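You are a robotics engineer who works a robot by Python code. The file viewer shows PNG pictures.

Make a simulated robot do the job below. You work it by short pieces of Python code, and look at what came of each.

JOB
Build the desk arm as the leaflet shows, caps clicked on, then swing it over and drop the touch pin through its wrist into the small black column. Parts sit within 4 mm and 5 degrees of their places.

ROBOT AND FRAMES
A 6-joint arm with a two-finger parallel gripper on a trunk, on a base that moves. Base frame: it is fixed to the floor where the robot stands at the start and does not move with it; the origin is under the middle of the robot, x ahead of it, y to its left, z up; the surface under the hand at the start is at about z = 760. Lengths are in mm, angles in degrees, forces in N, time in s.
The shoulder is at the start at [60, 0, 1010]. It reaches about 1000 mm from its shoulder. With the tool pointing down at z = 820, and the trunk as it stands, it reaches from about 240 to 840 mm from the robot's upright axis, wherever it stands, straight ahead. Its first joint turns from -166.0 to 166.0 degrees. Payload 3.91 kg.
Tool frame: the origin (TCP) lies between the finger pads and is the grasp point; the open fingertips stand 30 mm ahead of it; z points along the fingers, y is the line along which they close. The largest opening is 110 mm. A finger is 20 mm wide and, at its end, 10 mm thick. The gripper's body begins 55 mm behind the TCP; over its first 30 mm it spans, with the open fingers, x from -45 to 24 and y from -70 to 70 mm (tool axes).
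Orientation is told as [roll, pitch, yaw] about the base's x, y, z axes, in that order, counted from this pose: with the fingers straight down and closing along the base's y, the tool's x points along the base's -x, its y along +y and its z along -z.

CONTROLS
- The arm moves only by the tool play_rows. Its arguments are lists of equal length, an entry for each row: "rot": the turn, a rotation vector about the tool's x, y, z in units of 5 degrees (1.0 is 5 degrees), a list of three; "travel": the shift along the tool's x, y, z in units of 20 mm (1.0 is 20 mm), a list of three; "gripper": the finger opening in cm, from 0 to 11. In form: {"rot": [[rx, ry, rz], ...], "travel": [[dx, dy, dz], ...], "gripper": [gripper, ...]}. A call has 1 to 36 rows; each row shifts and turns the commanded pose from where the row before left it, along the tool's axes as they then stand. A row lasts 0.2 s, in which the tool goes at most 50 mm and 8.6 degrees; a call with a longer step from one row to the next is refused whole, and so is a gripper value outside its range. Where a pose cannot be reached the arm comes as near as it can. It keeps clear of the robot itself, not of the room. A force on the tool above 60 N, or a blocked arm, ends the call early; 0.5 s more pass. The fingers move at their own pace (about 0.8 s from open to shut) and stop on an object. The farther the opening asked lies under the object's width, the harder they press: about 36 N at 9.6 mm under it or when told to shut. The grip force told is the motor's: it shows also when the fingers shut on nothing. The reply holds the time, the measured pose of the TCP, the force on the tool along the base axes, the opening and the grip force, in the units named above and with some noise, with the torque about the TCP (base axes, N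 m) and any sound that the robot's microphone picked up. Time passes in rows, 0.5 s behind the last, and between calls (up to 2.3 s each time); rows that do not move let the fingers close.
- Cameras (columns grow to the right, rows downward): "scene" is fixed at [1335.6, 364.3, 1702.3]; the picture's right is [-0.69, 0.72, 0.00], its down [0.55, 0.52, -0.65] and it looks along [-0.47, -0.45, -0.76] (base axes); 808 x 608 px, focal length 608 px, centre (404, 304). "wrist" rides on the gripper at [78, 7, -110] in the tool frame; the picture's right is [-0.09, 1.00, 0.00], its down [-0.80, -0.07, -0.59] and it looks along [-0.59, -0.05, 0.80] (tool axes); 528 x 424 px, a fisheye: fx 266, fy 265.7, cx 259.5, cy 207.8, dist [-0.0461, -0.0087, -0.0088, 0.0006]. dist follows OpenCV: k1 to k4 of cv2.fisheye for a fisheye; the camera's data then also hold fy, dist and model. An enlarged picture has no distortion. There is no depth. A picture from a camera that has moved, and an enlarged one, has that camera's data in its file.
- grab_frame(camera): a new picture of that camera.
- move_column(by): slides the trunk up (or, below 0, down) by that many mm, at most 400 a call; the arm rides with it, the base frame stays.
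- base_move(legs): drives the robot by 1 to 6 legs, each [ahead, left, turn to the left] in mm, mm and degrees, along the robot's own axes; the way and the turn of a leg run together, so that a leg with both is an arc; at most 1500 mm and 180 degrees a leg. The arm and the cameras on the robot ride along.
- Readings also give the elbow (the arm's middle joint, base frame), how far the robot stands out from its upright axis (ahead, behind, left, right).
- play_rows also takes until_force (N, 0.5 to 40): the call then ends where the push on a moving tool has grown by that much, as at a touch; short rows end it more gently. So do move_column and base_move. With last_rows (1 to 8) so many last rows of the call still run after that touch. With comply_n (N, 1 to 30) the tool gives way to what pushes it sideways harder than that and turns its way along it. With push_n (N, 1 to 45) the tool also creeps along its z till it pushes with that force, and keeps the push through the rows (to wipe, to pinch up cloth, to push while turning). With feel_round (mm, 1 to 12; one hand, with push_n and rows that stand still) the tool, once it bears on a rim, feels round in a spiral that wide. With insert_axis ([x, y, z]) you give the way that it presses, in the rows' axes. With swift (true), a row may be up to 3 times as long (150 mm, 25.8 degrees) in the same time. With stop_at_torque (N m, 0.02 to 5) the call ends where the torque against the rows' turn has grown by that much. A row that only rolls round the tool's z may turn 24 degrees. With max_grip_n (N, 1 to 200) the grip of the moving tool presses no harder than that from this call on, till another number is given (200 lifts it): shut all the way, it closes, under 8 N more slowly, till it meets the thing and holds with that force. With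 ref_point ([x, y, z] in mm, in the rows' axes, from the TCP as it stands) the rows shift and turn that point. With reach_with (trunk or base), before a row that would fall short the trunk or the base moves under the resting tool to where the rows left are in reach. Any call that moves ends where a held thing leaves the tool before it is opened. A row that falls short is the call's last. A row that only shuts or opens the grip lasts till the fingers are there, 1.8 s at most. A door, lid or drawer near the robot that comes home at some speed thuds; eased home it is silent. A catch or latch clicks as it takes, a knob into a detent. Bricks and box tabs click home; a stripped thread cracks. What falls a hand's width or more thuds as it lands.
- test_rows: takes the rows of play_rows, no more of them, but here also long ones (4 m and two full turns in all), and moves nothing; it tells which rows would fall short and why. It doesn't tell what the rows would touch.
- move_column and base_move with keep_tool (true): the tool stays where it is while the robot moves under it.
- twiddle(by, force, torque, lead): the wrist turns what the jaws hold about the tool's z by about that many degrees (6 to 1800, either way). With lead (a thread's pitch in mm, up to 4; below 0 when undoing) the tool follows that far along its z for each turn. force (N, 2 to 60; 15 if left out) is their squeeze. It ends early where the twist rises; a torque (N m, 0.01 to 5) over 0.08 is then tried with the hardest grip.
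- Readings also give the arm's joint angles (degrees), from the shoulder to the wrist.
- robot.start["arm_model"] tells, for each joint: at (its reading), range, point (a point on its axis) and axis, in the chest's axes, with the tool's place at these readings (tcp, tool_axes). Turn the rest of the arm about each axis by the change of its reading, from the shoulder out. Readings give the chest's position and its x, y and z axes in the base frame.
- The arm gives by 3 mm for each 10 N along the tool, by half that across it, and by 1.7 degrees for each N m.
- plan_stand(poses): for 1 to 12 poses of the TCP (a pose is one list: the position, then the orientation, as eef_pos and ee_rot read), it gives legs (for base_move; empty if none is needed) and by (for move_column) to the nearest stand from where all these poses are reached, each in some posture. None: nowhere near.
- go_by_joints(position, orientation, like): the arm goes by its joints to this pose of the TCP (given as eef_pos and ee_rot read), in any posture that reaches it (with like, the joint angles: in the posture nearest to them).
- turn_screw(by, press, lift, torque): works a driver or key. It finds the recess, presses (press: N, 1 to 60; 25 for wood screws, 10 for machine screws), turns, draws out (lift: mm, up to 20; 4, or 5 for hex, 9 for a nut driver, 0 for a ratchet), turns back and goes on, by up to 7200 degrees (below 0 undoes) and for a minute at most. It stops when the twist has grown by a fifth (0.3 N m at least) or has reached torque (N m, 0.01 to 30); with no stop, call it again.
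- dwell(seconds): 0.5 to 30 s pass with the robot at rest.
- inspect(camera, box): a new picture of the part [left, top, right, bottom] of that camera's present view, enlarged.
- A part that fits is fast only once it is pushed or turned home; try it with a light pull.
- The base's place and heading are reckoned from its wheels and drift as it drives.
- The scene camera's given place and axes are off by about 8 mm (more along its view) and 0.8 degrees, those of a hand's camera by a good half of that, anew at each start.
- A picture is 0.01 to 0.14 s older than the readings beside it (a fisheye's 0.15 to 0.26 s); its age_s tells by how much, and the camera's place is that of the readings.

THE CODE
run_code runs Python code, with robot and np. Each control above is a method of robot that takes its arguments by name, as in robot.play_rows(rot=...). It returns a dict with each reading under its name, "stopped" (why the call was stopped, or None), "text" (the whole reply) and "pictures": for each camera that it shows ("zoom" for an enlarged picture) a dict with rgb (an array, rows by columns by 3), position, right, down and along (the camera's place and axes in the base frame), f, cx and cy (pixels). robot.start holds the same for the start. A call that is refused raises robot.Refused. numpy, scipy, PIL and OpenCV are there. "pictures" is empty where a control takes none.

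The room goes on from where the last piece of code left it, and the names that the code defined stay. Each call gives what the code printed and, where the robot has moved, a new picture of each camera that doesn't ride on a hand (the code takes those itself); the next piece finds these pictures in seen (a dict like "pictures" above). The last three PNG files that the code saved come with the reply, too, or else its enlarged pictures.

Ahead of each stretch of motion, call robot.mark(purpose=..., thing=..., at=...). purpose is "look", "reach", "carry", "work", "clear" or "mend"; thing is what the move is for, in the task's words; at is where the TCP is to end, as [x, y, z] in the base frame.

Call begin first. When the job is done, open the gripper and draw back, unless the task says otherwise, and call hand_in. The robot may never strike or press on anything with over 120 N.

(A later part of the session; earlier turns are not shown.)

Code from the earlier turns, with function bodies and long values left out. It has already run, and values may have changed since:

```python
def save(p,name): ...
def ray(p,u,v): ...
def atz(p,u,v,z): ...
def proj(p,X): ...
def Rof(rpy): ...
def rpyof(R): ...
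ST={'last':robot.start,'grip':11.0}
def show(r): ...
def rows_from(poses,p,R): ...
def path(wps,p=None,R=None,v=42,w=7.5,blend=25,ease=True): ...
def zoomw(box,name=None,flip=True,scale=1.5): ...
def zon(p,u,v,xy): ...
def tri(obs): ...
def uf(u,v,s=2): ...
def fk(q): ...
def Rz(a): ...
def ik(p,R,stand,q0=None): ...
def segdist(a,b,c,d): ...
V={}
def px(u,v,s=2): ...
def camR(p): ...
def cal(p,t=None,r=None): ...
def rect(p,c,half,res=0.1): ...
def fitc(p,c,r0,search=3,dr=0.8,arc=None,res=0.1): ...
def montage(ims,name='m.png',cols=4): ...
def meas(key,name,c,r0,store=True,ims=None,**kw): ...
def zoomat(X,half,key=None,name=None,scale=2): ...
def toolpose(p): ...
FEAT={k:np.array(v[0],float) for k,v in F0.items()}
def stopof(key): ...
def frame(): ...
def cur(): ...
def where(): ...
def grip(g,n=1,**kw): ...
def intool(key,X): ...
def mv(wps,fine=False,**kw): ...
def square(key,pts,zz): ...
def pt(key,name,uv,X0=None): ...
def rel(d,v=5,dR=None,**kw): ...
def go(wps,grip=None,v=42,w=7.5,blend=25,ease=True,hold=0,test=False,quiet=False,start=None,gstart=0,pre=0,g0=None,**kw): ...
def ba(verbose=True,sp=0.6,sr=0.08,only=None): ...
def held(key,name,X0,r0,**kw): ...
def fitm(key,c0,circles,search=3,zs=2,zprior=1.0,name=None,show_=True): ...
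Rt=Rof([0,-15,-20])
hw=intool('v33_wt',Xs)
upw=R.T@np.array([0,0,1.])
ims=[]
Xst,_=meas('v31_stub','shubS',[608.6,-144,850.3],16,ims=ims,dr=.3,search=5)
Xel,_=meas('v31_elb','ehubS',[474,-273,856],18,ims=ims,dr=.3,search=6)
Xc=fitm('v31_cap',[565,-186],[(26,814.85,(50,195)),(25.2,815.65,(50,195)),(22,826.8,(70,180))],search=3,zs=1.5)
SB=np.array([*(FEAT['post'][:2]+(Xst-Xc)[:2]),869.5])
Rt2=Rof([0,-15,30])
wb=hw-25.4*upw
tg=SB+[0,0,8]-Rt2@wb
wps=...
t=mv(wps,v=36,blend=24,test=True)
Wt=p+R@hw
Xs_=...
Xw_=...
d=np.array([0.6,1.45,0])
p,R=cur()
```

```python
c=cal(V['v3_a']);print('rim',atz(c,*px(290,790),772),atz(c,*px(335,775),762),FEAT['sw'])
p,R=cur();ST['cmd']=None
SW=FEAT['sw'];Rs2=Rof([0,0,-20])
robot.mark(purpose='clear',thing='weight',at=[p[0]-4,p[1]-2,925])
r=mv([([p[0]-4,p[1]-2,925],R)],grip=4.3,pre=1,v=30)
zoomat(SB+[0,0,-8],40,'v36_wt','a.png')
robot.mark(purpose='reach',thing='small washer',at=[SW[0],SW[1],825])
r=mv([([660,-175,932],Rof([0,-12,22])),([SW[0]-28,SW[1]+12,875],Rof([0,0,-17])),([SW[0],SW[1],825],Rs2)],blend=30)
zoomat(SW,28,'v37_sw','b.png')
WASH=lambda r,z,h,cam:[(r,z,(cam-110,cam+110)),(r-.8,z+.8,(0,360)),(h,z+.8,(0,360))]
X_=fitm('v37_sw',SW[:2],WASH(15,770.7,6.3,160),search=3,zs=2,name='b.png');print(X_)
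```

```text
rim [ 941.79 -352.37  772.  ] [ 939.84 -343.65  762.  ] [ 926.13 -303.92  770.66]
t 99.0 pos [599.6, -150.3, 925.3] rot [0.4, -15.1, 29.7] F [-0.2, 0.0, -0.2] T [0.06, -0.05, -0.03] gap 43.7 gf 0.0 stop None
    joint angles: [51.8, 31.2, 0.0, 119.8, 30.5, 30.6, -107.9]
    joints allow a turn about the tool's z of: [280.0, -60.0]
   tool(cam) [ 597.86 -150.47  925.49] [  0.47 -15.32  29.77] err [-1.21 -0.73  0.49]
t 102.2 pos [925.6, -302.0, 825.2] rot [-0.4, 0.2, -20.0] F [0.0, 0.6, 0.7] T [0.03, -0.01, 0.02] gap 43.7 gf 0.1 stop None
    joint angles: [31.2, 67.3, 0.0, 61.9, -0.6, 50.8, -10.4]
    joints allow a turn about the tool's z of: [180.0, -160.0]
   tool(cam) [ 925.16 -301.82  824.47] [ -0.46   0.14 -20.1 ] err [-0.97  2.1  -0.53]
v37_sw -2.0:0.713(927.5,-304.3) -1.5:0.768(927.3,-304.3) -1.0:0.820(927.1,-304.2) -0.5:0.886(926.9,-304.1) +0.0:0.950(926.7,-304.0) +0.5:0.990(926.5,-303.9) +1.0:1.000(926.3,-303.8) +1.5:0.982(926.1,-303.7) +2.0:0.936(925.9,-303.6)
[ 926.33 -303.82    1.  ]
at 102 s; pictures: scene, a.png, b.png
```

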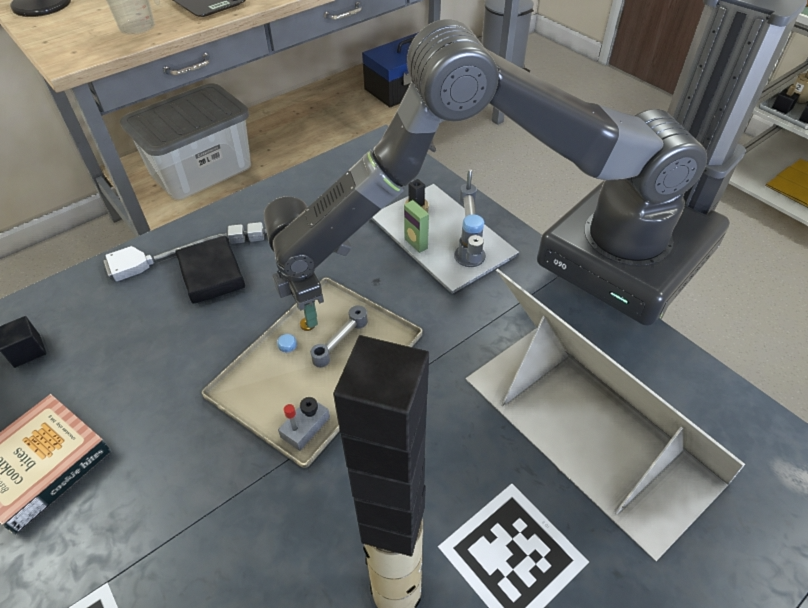

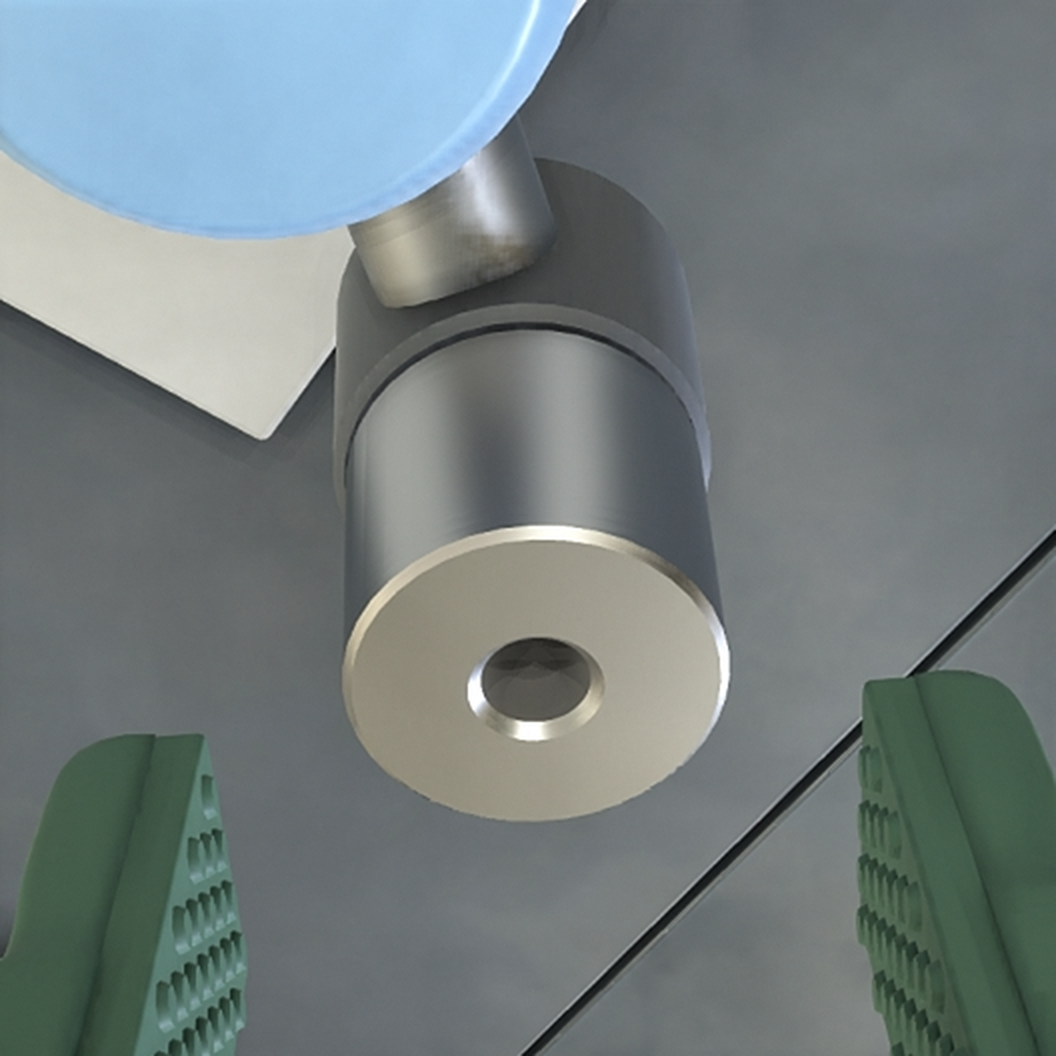

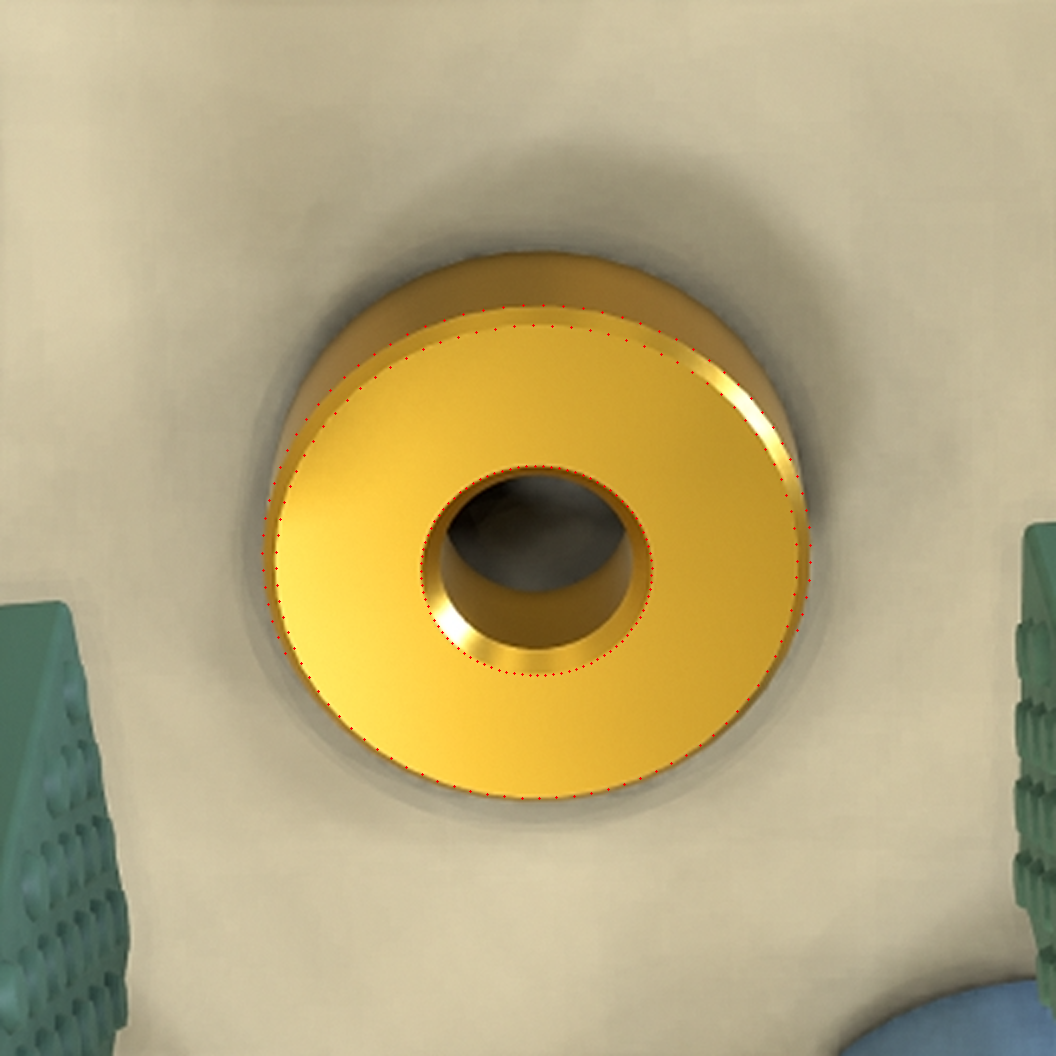

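```python
robot.mark(purpose='reach',thing='small washer',at=[926.3,-303.8,794])
r=mv([([926.3,-303.8,793.8],Rs2)],fine=True,v=16,grip=4.0)
r=grip(0,n=2);p,R=where()
zoomat(SW,28,'v38_sw')
X_=fitm('v38_sw',SW[:2],WASH(15,771.2,6.3,160),search=3,zs=2,name='a.png');hs_=intool('v38_sw',X_+[0,0,771.2]);print(X_,hs_)
assert 27<r['finger_gap']<31
EL=np.array([474.3,-272.6,908.])
tg=EL+[0,0,9]-Rs2@(hs_+[0,0,9.2]);print(tg)
robot.mark(purpose='carry',thing='small washer',at=[tg[0],tg[1],890])
r=mv([([p[0],p[1],840],Rs2),([830,-298,945],Rs2),([520,-277,975],Rs2),([tg[0],tg[1],968],Rs2),(tg,Rs2)],v=36,blend=24)
p,R=cur();zoomat(EL+[0,0,-12],36,'v39_el','b.png')
```

```text
t 103.3 pos [927.7, -304.6, 794.5] rot [0.1, 0.2, -20.0] F [-0.5, 0.3, 1.4] T [-0.01, 0.02, -0.03] gap 39.5 gf 0.1 stop None
    joint angles: [31.6, 70.8, 0.0, 60.0, 0.0, 49.3, -11.2]
    joints allow a turn about the tool's z of: [180.0, -160.0]
   tool(cam) [ 926.49 -303.45  793.66] [  0.16   0.09 -20.02] err [ 0.19  0.35 -0.14]
t 104.2 pos [928.0, -305.0, 794.7] rot [0.1, 0.2, -20.0] F [0.4, -1.0, 1.9] T [-0.04, 0.04, 0.01] gap 29.0 gf 36.1 stop None
    mean force: [-0.19, -0.34, 2.17]
    joint angles: [31.6, 70.8, 0.0, 59.9, 0.0, 49.4, -11.2]
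    joints allow a turn about the tool's z of: [180.0, -160.0]
   tool(cam) [ 926.72 -303.81  793.89] [  0.13   0.07 -20.01]
v38_sw -2.0:0.778(927.6,-304.2) -1.5:0.844(927.3,-304.1) -1.0:0.911(927.1,-304.0) -0.5:0.971(926.8,-303.9) +0.0:1.000(926.6,-303.8) +0.5:0.990(926.3,-303.7) +1.0:0.938(926.1,-303.6) +1.5:0.867(925.8,-303.5) +2.0:0.803(925.6,-303.4)
[ 926.58 -303.77    0.  ] [ 0.12 -0.06 22.69]
[ 474.43 -272.59  948.89]
t 108.8 pos [474.8, -272.2, 949.1] rot [-0.1, 0.2, -20.0] F [0.3, 0.5, -0.9] T [-0.01, 0.0, 0.02] gap 29.0 gf 35.8 stop None
    joint angles: [70.9, 31.3, 0.0, 113.6, -0.5, 35.0, -50.1]
    joints allow a turn about the tool's z of: [220.0, -120.0]
   tool(cam) [ 474.92 -273.08  950.13] [ -0.24   0.07 -20.11] err [ 0.49 -0.5   1.24]
at 109 s; pictures: scene, a.png, b.png
```

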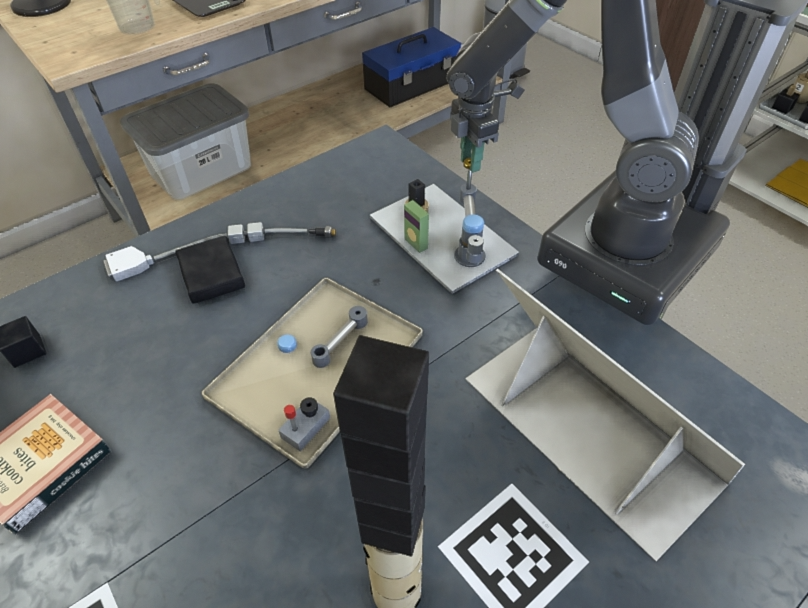

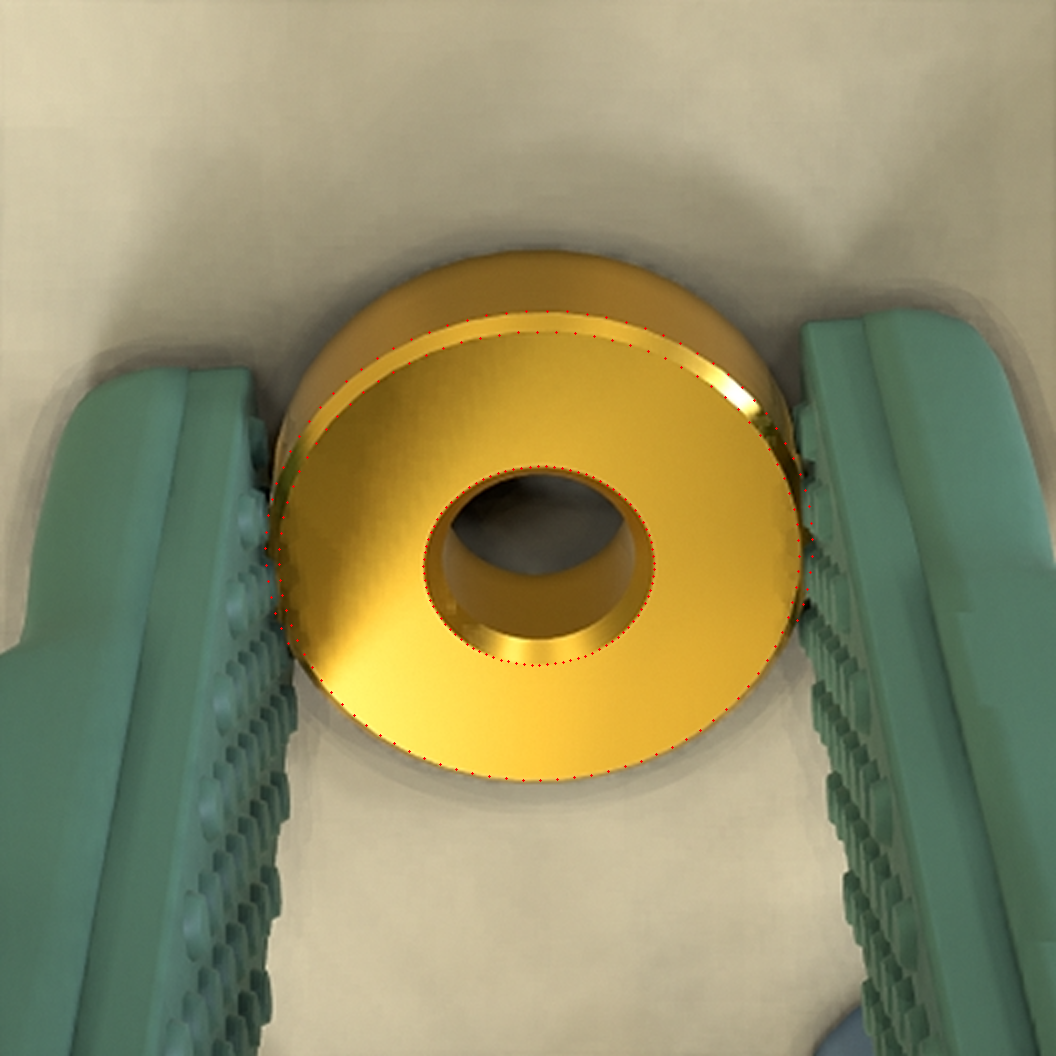

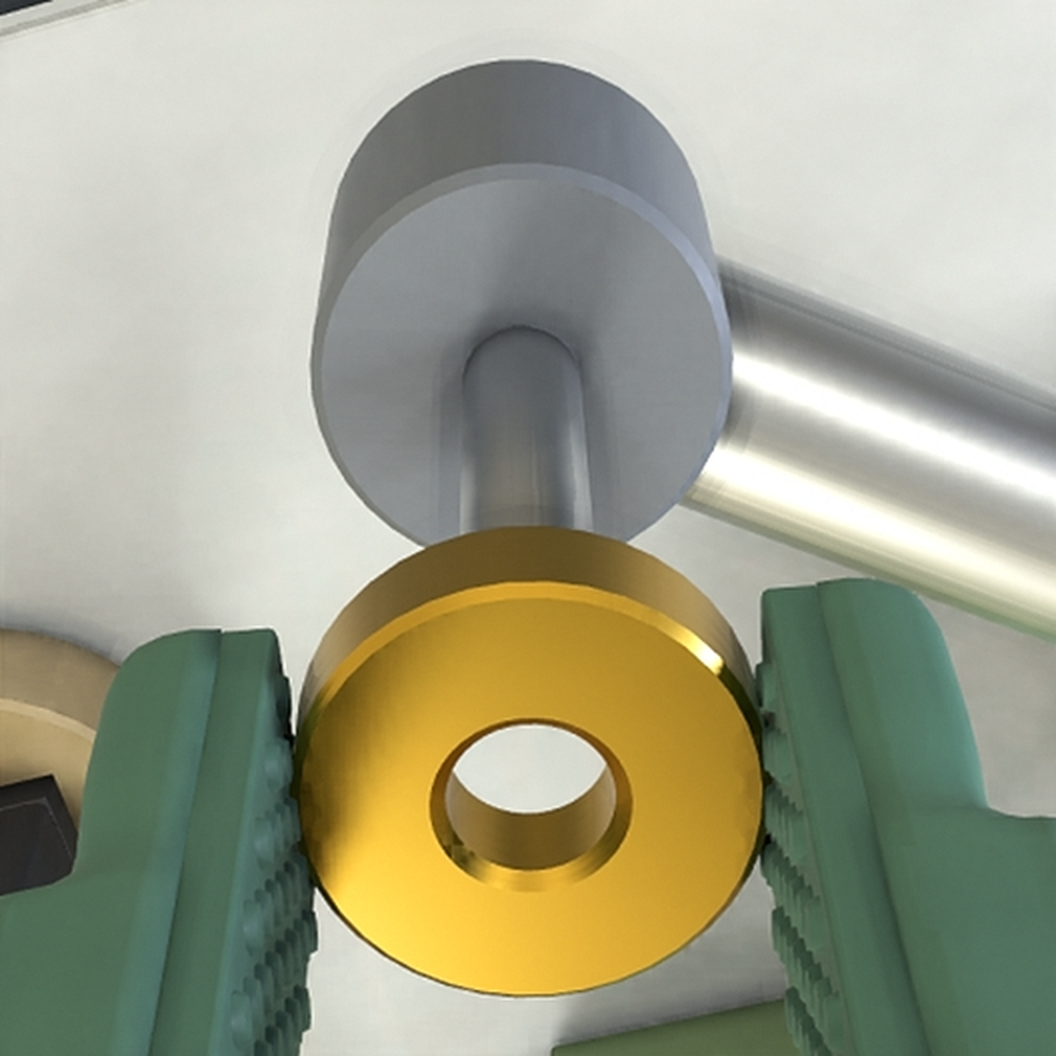

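```python
p,R=cur();Wt=p+R@hs_
Xe=fitm('v39_el',EL[:2],[(18,856,(30,290)),(17.2,856.8,(40,280)),(5,856.8,(80,240)),(18,825.6,(85,235))],search=3,zs=2.5,name='a.png');print(Xe)
Xw_=fitm('v39_el',Wt[:2],WASH(15,Wt[2],6.3,160),search=1.5,zs=1.5);print(Xw_,Wt)
print('offset',Xe[:2]-Xw_[:2])
```

```text
v39_el -2.5:0.758(475.6,-273.9) -2.0:0.793(475.5,-273.8) -1.5:0.839(475.5,-273.7) -1.0:0.889(475.4,-273.6) -0.5:0.933(475.2,-273.5) +0.0:0.967(475.2,-273.5) +0.5:0.989(475.0,-273.4) +1.0:1.000(474.9,-273.3) +1.5:0.997(474.8,-273.2) +2.0:0.983(474.6,-273.2) +2.5:0.974(474.5,-273.2)
[ 474.85 -273.3     1.  ]
v39_el -1.5:0.833(475.6,-273.5) -1.0:0.901(475.3,-273.4) -0.5:0.960(475.1,-273.3) +0.0:0.997(474.8,-273.2) +0.5:1.000(474.5,-273.1) +1.0:0.975(474.3,-273.0) +1.5:0.931(474.1,-272.9)
[ 474.53 -273.07    0.5 ] [ 474.73 -273.17  927.44]
offset [ 0.32 -0.23]
at 109 s; pictures: a.png
```

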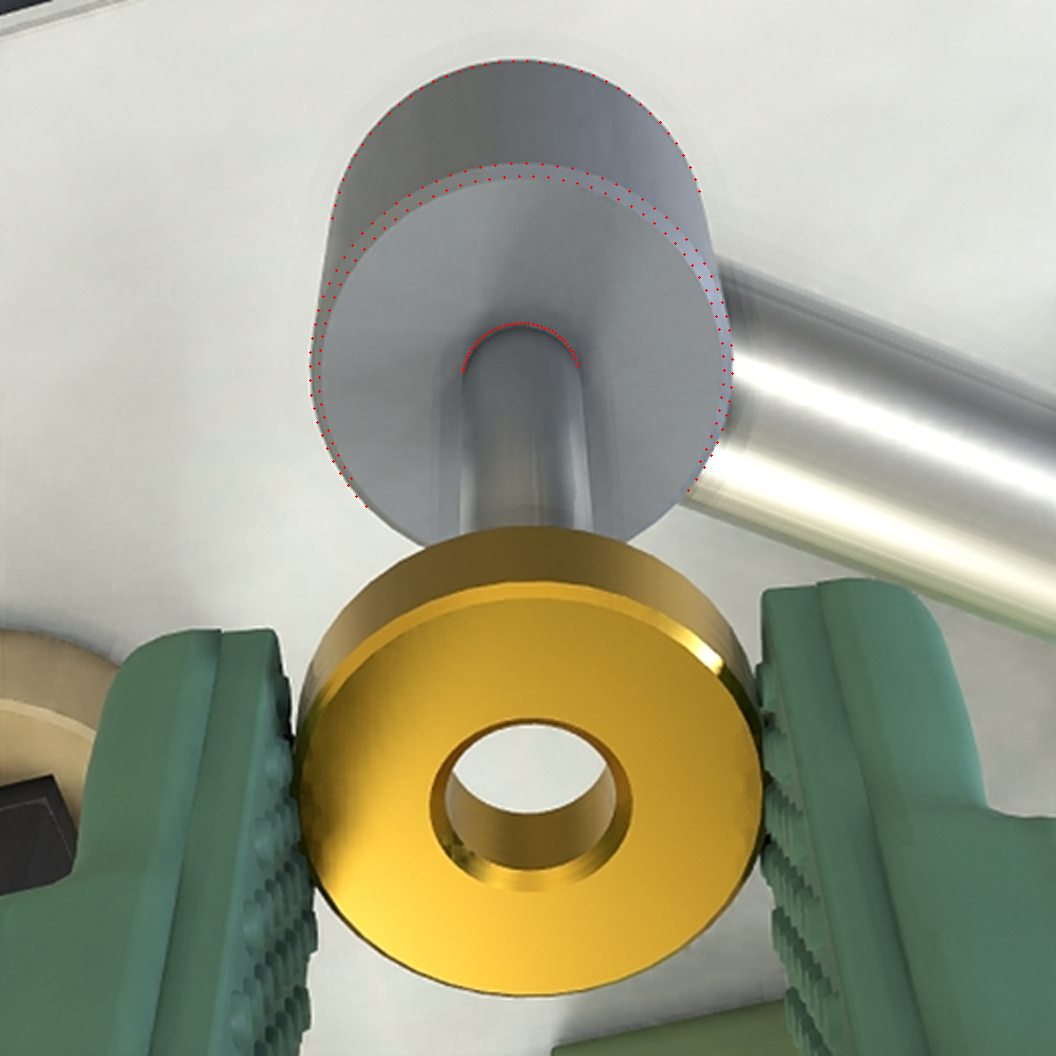

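```python
p,R=cur();d=np.array([0.1,-0.3,0])
r=mv([(p+d+[0,0,-5],R),(p+d+[0,0,-64.5],R)],fine=True,v=5,blend=2,until_force=7)
p,R=cur();zoomat([EL[0],EL[1],875],36,'v40_el','a.png')
```

```text
t 112.0 pos [474.7, -272.7, 886.3] rot [0.0, 0.2, -20.0] F [0.1, -0.1, 5.4] T [0.09, -0.08, 0.0] gap 29.0 gf 36.5 stop None
    joint angles: [70.9, 41.2, 0.0, 114.5, -0.4, 24.4, -50.1]
    joints allow a turn about the tool's z of: [220.0, -120.0]
   tool(cam) [ 474.73 -274.71  887.32] [ -0.03   0.06 -20.02] err [-0.29 -1.33  1.69]
at 112 s; pictures: scene, a.png
```

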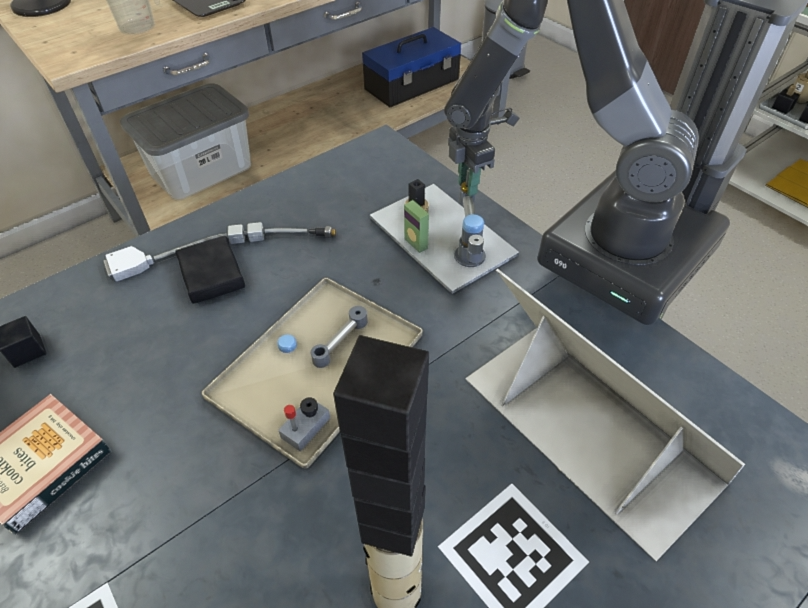

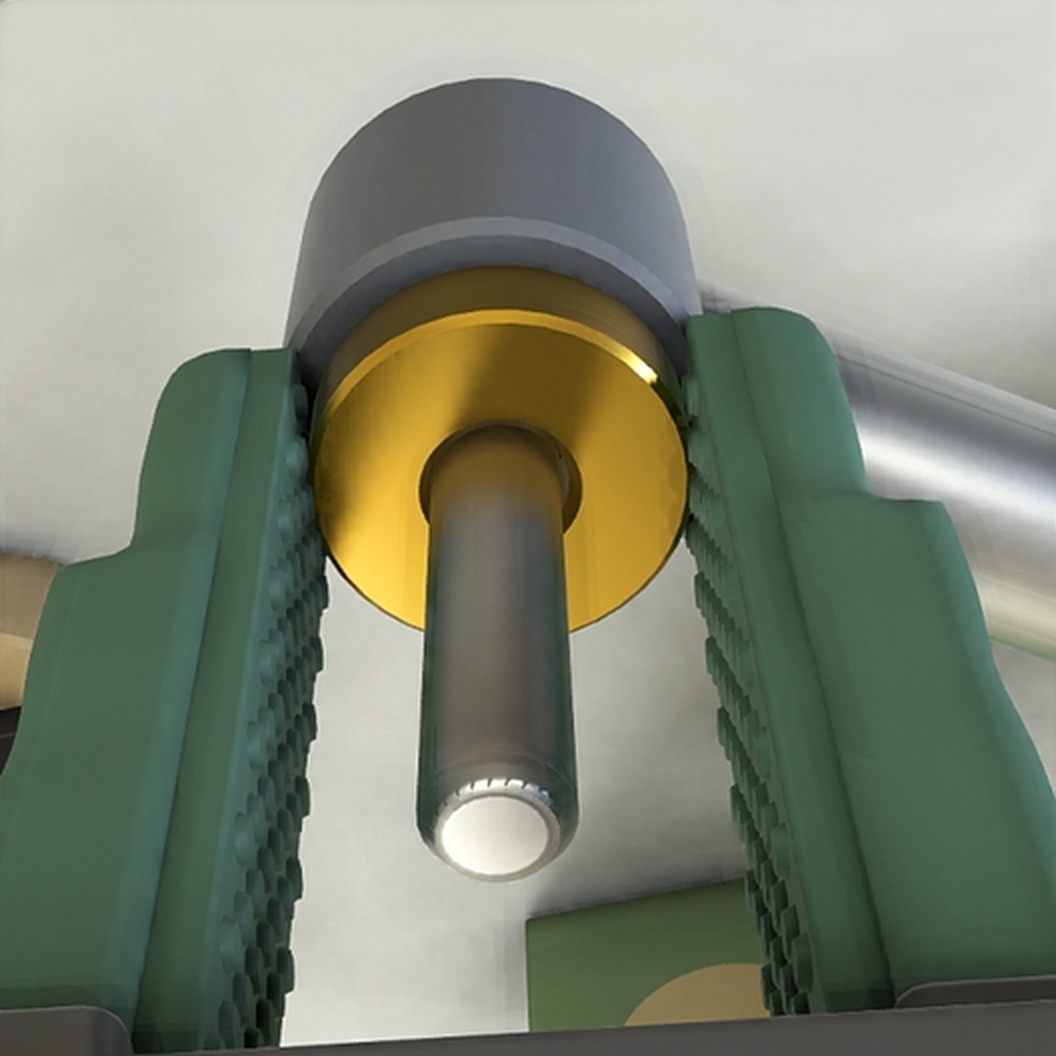

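```python
p,R=cur();ST['cmd']=None
FE=FEAT['fe'];d=FEAT['wr']-FE;yf=np.degrees(np.arctan2(d[1],d[0]));print(yf,np.linalg.norm(d[:2]));Rf=Rof([0,0,yf])
robot.mark(purpose='clear',thing='small washer',at=[p[0],p[1],950])
r=mv([([p[0],p[1],950],R)],grip=5.2,pre=1,v=32)
zoomat([EL[0],EL[1],880],36,'v41_el')
Xe=fitm('v41_el',EL[:2],[(18,856,(30,290)),(17.2,856.8,(40,280)),(18,825.6,(85,235))],search=3,zs=2.5,name='a.png');print(Xe)
ims=[];Xpin,_=meas('v41_el','epinS',[Xe[0],Xe[1],907.2+Xe[2]],4.1,ims=ims,dr=.2,search=2,store=False)
robot.mark(purpose='reach',thing='forearm',at=[FE[0],FE[1],850])
r=mv([([p[0]+40,p[1]+4,955],Rof([0,0,-17])),([FE[0]-70,FE[1]-6,915],Rf),([FE[0],FE[1],850],Rf)],blend=35)
zoomat(FE,30,'v42_fe')
X_=fitm('v42_fe',FE[:2],WASH(18,792.7,6.3,188),search=3,zs=2,name='b.png');print(X_)
```

```text
7.908319433305591 115.68038810707247
t 114.3 pos [474.9, -273.8, 947.2] rot [-0.1, 0.2, -20.0] F [-0.7, 0.5, 0.1] T [0.0, 0.01, -0.03] gap 52.0 gf 0.1 stop None
    joint angles: [71.1, 31.8, 0.0, 113.5, -0.4, 34.7, -50.4]
    joints allow a turn about the tool's z of: [220.0, -120.0]
   tool(cam) [ 474.09 -274.52  947.93] [ -0.04   0.06 -20.1 ] err [-0.64  0.19 -2.07]
v41_el -2.5:0.743(476.2,-274.4) -2.0:0.759(476.1,-274.5) -1.5:0.776(475.9,-274.4) -1.0:0.794(475.9,-274.2) -0.5:0.815(475.8,-274.2) +0.0:0.839(475.6,-274.1) +0.5:0.868(475.5,-274.1) +1.0:0.902(475.4,-274.0) +1.5:0.944(475.4,-273.9) +2.0:0.978(475.2,-273.9) +2.5:1.000(475.1,-273.8)
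[ 475.1 -273.8    2.5]
v41_el    epinS    [ 475.24 -273.54  909.7 ] r 4.07 res 0.06
t 117.6 pos [851.7, -235.7, 849.3] rot [-0.1, 0.1, 8.3] F [-0.3, -0.1, 1.1] T [0.02, -0.03, 0.0] gap 52.0 gf 0.0 stop None
    joint angles: [29.4, 56.8, 0.0, 82.9, -0.1, 40.3, -37.1]
    joints allow a turn about the tool's z of: [210.0, -130.0]
   tool(cam) [ 851.63 -236.98  849.04] [ 0.02 -0.03  8.18] err [ 0.77 -1.05 -0.96]
v42_fe -2.0:0.767(853.6,-235.8) -1.5:0.759(853.4,-235.8) -1.0:0.768(852.6,-236.3) -0.5:0.854(852.4,-236.3) +0.0:0.916(852.2,-236.3) +0.5:0.972(852.0,-236.3) +1.0:1.000(851.7,-236.3) +1.5:1.000(851.5,-236.3) +2.0:0.970(851.3,-236.3)
[ 851.71 -236.28    1.  ]
at 118 s; pictures: scene, a.png, b.png
```

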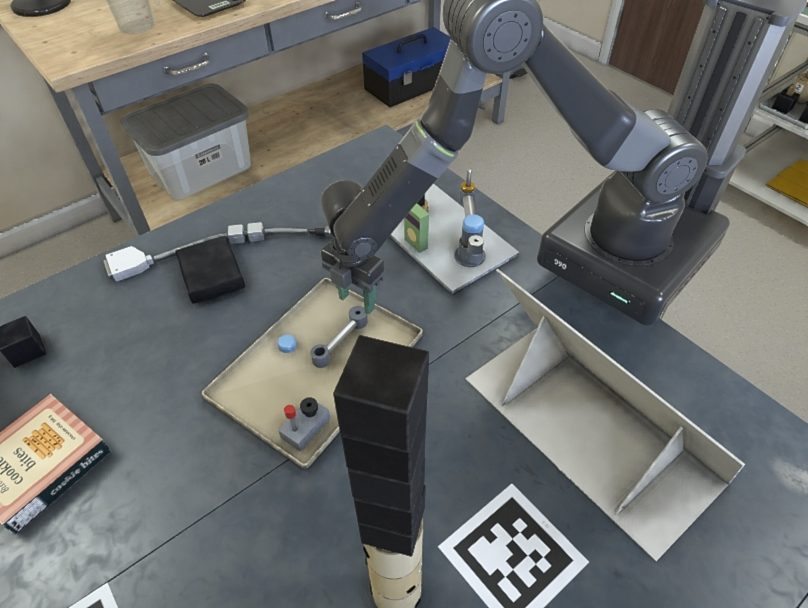

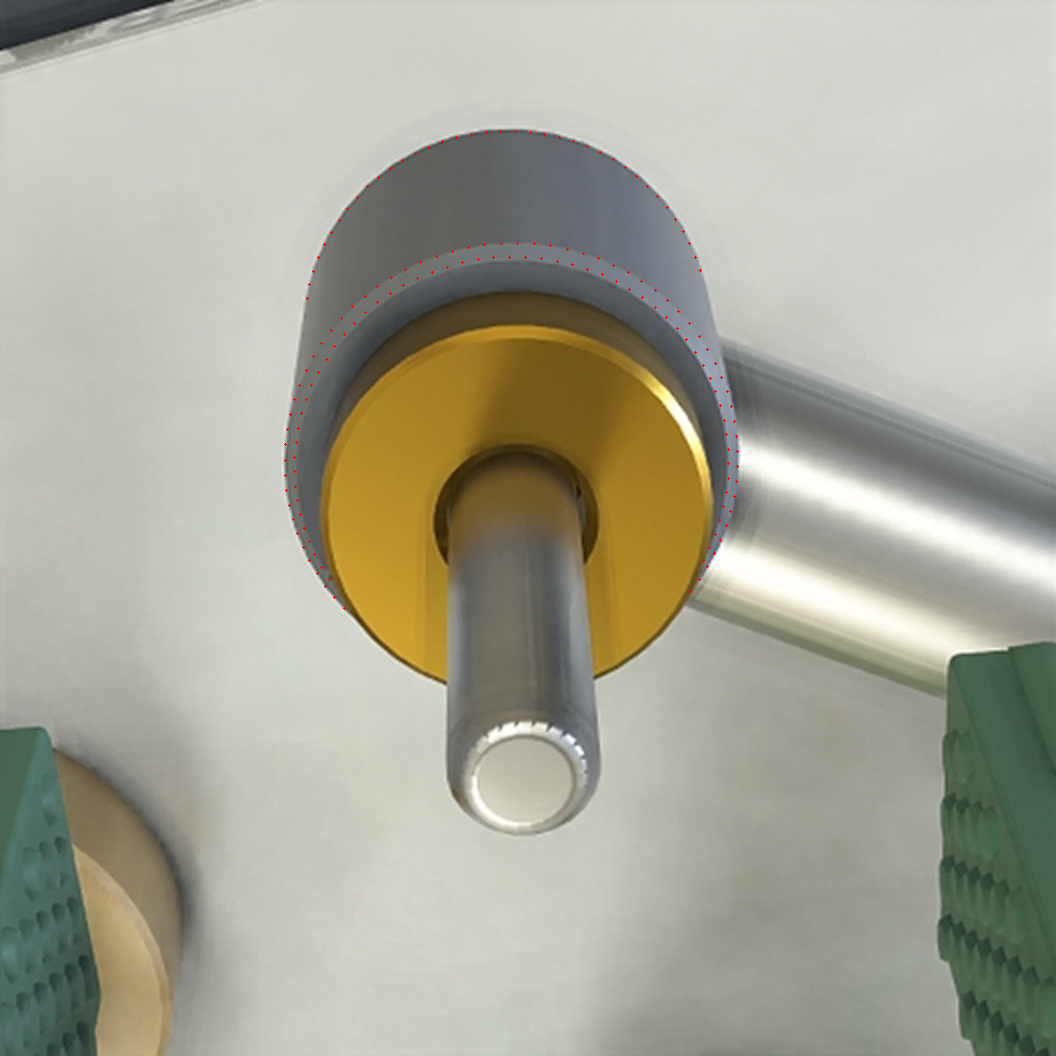

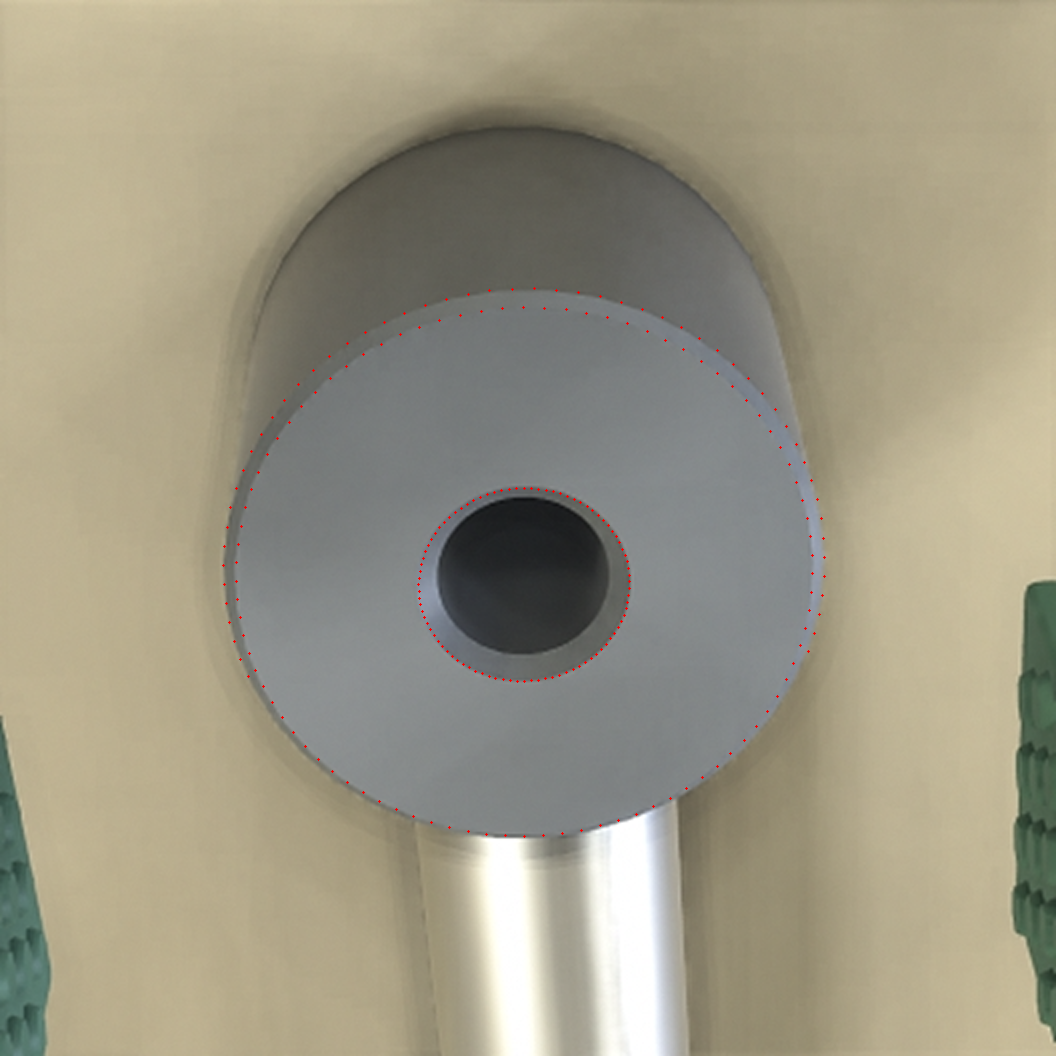

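```python
robot.mark(purpose='reach',thing='forearm',at=[851.7,-236.3,796])
r=mv([([851.7,-236.3,825],Rf),([851.7,-236.3,796],Rf)],fine=True,v=22,grip=4.6)
r=grip(0,n=2);p,R=where()
zoomat(FE,30,'v43_fe')
X_=fitm('v43_fe',[851.7,-236.3],WASH(18,793.5,6.3,188),search=3,zs=2,name='a.png');hf=intool('v43_fe',X_+[0,0,793.5]);print(X_,hf)
assert 33<r['finger_gap']<37
EL=np.array([474.9,-273.5,910.]);Rf2=Rof([0,0,-85])
tg=EL+[0,0,9]-Rf2@(hf+[0,0,31.2]);print(tg)
wps=[([p[0],p[1],838],Rf),([800,-240,930],Rof([0,0,-6])),([520,-270,980],Rof([0,0,-80])),([tg[0],tg[1],972],Rf2),(tg,Rf2)]
t=mv(wps,v=32,blend=22,test=True)
if 'every row' in t['text']:
    robot.mark(purpose='carry',thing='forearm',at=[tg[0],tg[1],902])
    r=mv(wps,v=32,blend=22)
    p,R=cur();zoomat(EL+[0,0,0],44,'v44_el','b.png')
```

```text
t 118.8 pos [851.6, -233.7, 796.3] rot [0.0, 0.3, 7.9] F [0.2, 0.4, -0.1] T [-0.01, 0.02, -0.01] gap 45.8 gf 0.0 stop None
    joint angles: [29.2, 63.0, 0.0, 82.0, -0.2, 35.1, -36.6]
    joints allow a turn about the tool's z of: [210.0, -130.0]
   tool(cam) [ 851.82 -234.59  795.56] [-0.05  0.11  7.71] err [ 0.12  1.71 -0.44]
t 120.0 pos [851.7, -233.8, 796.2] rot [0.0, 0.1, 7.8] F [0.2, 0.4, 0.4] T [-0.01, -0.02, 0.02] gap 35.1 gf 36.0 stop None
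    mean force: [0.03, -0.08, 0.22]
    joint angles: [29.2, 62.9, 0.0, 82.1, -0.1, 34.9, -36.7]
    joints allow a turn about the tool's z of: [210.0, -130.0]
   tool(cam) [ 851.29 -234.48  795.3 ] [-0.05 -0.15  7.89]
v43_fe -2.0:0.809(853.2,-234.1) -1.5:0.908(852.8,-234.4) -1.0:0.990(852.5,-234.4) -0.5:1.000(852.1,-234.4) +0.0:0.946(851.8,-234.4) +0.5:0.849(851.5,-234.5) +1.0:0.764(851.0,-234.4) +1.5:0.729(851.1,-234.4) +2.0:0.706(850.8,-234.7)
[ 852.1 -234.4   -0.5] [-0.81 -0.03  2.31]
[ 474.86 -272.69  952.51]
18 every row is in reach
t 124.8 pos [477.4, -272.5, 951.3] rot [0.1, -0.2, -84.9] F [0.8, 0.2, 0.0] T [0.02, 0.01, 0.0] gap 35.1 gf 35.8 stop None
    joint angles: [70.9, 31.0, 0.0, 113.5, 0.0, 35.3, 14.4]
    joints allow a turn about the tool's z of: [150.0, -180.0]
   tool(cam) [ 475.98 -272.56  951.33] [  0.07  -0.25 -84.72] err [ 1.12  0.13 -1.17]
at 125 s; pictures: scene, a.png, b.png
```

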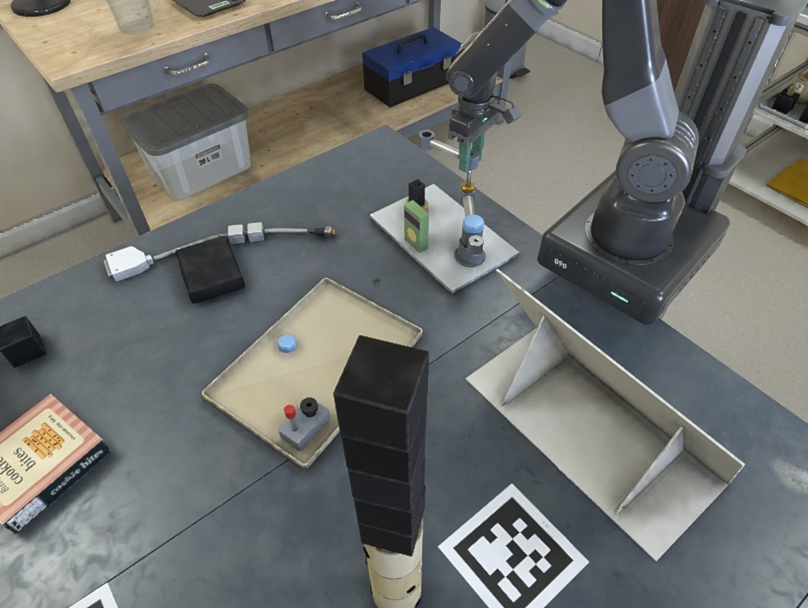

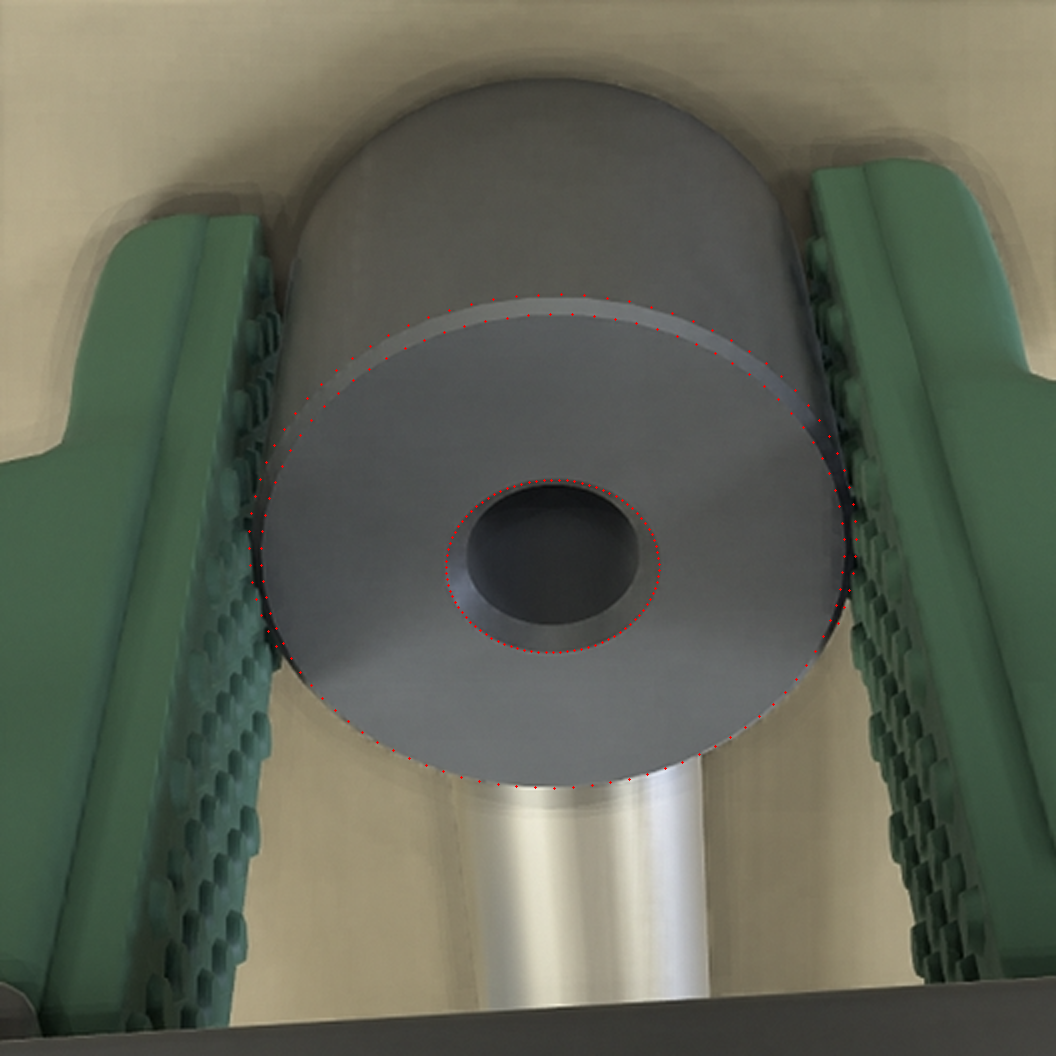

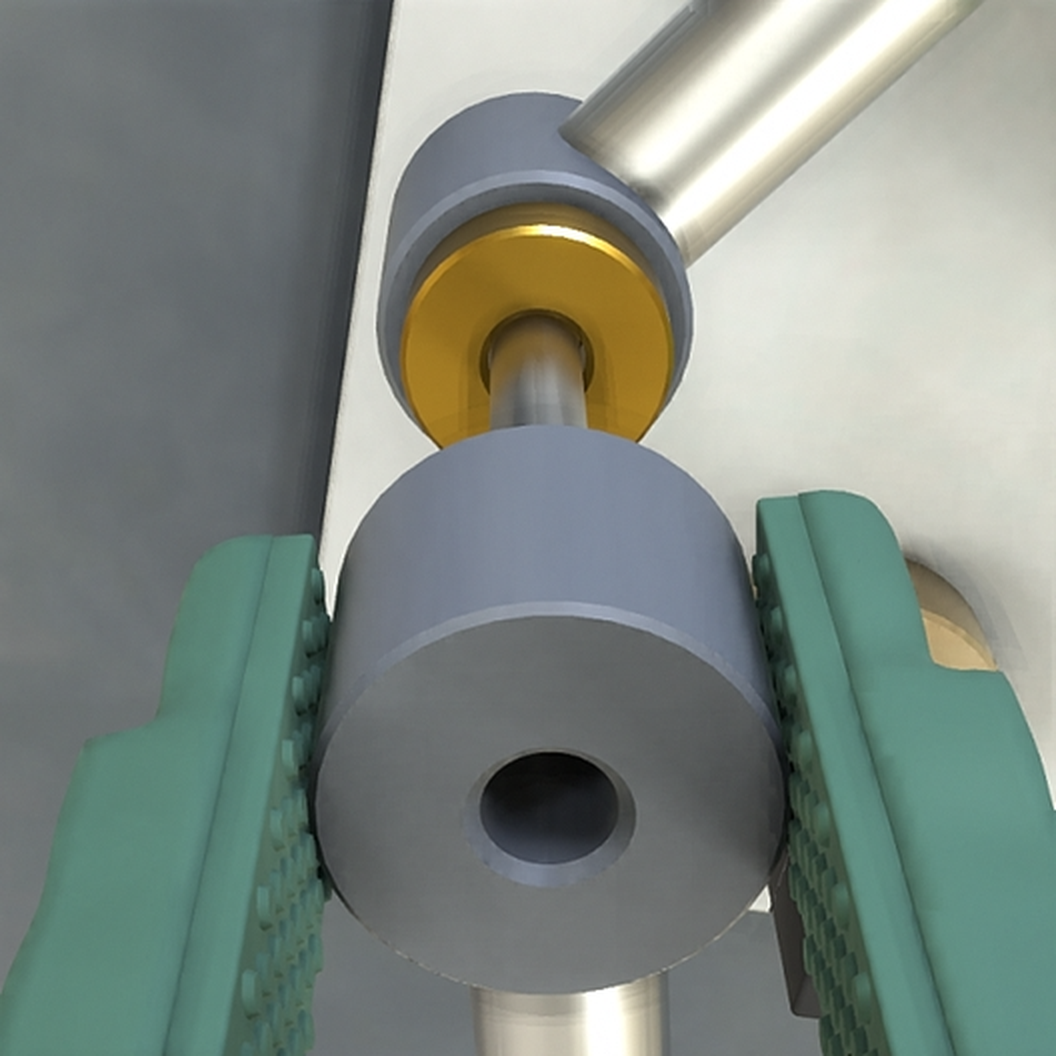

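```python
p,R=cur();Wt=p+R@hf
zoomat([EL[0],EL[1],865],30,'v44_el2')
Xe=fitm('v44_el2',EL[:2],[(18,858,(-25,215)),(17,859,(-10,200)),(15,868.2,(-20,210)),(14.2,869,(-30,220)),(18,827.8,(85,170))],search=3,zs=3,name='a.png');print(Xe)
Xw_=fitm('v44_el',Wt[:2],WASH(18,Wt[2],6.3,95)+[(18,Wt[2]-30.4,(25,165))],search=1.5,zs=1.5,name='b.png');print(Xw_,Wt)
print('offset',Xe[:2]-Xw_[:2])
```

```text
v44_el2 -3.0:0.961(476.2,-272.5) -2.5:0.988(476.1,-272.4) -2.0:1.000(476.1,-272.2) -1.5:0.997(476.0,-272.3) -1.0:0.999(476.0,-272.1) -0.5:0.986(476.1,-272.0) +0.0:0.963(476.0,-271.9) +0.5:0.931(476.0,-271.8) +1.0:0.892(476.1,-271.6) +1.5:0.868(476.3,-271.1) +2.0:0.865(476.3,-270.9) +2.5:0.863(476.4,-270.8) +3.0:0.856(476.4,-270.6)
[ 476.05 -272.15   -1.  ]
v44_el -1.5:0.940(476.3,-274.5) -1.0:0.984(476.1,-274.1) -0.5:1.000(476.0,-273.7) +0.0:0.985(476.1,-273.5) +0.5:0.951(476.0,-273.1) +1.0:0.892(476.0,-272.8) +1.5:0.844(476.0,-272.6)
[ 476.03 -273.73   -0.5 ] [ 476.03 -273.38  949.03]
offset [0.02 1.58]
at 125 s; pictures: a.png, b.png
```

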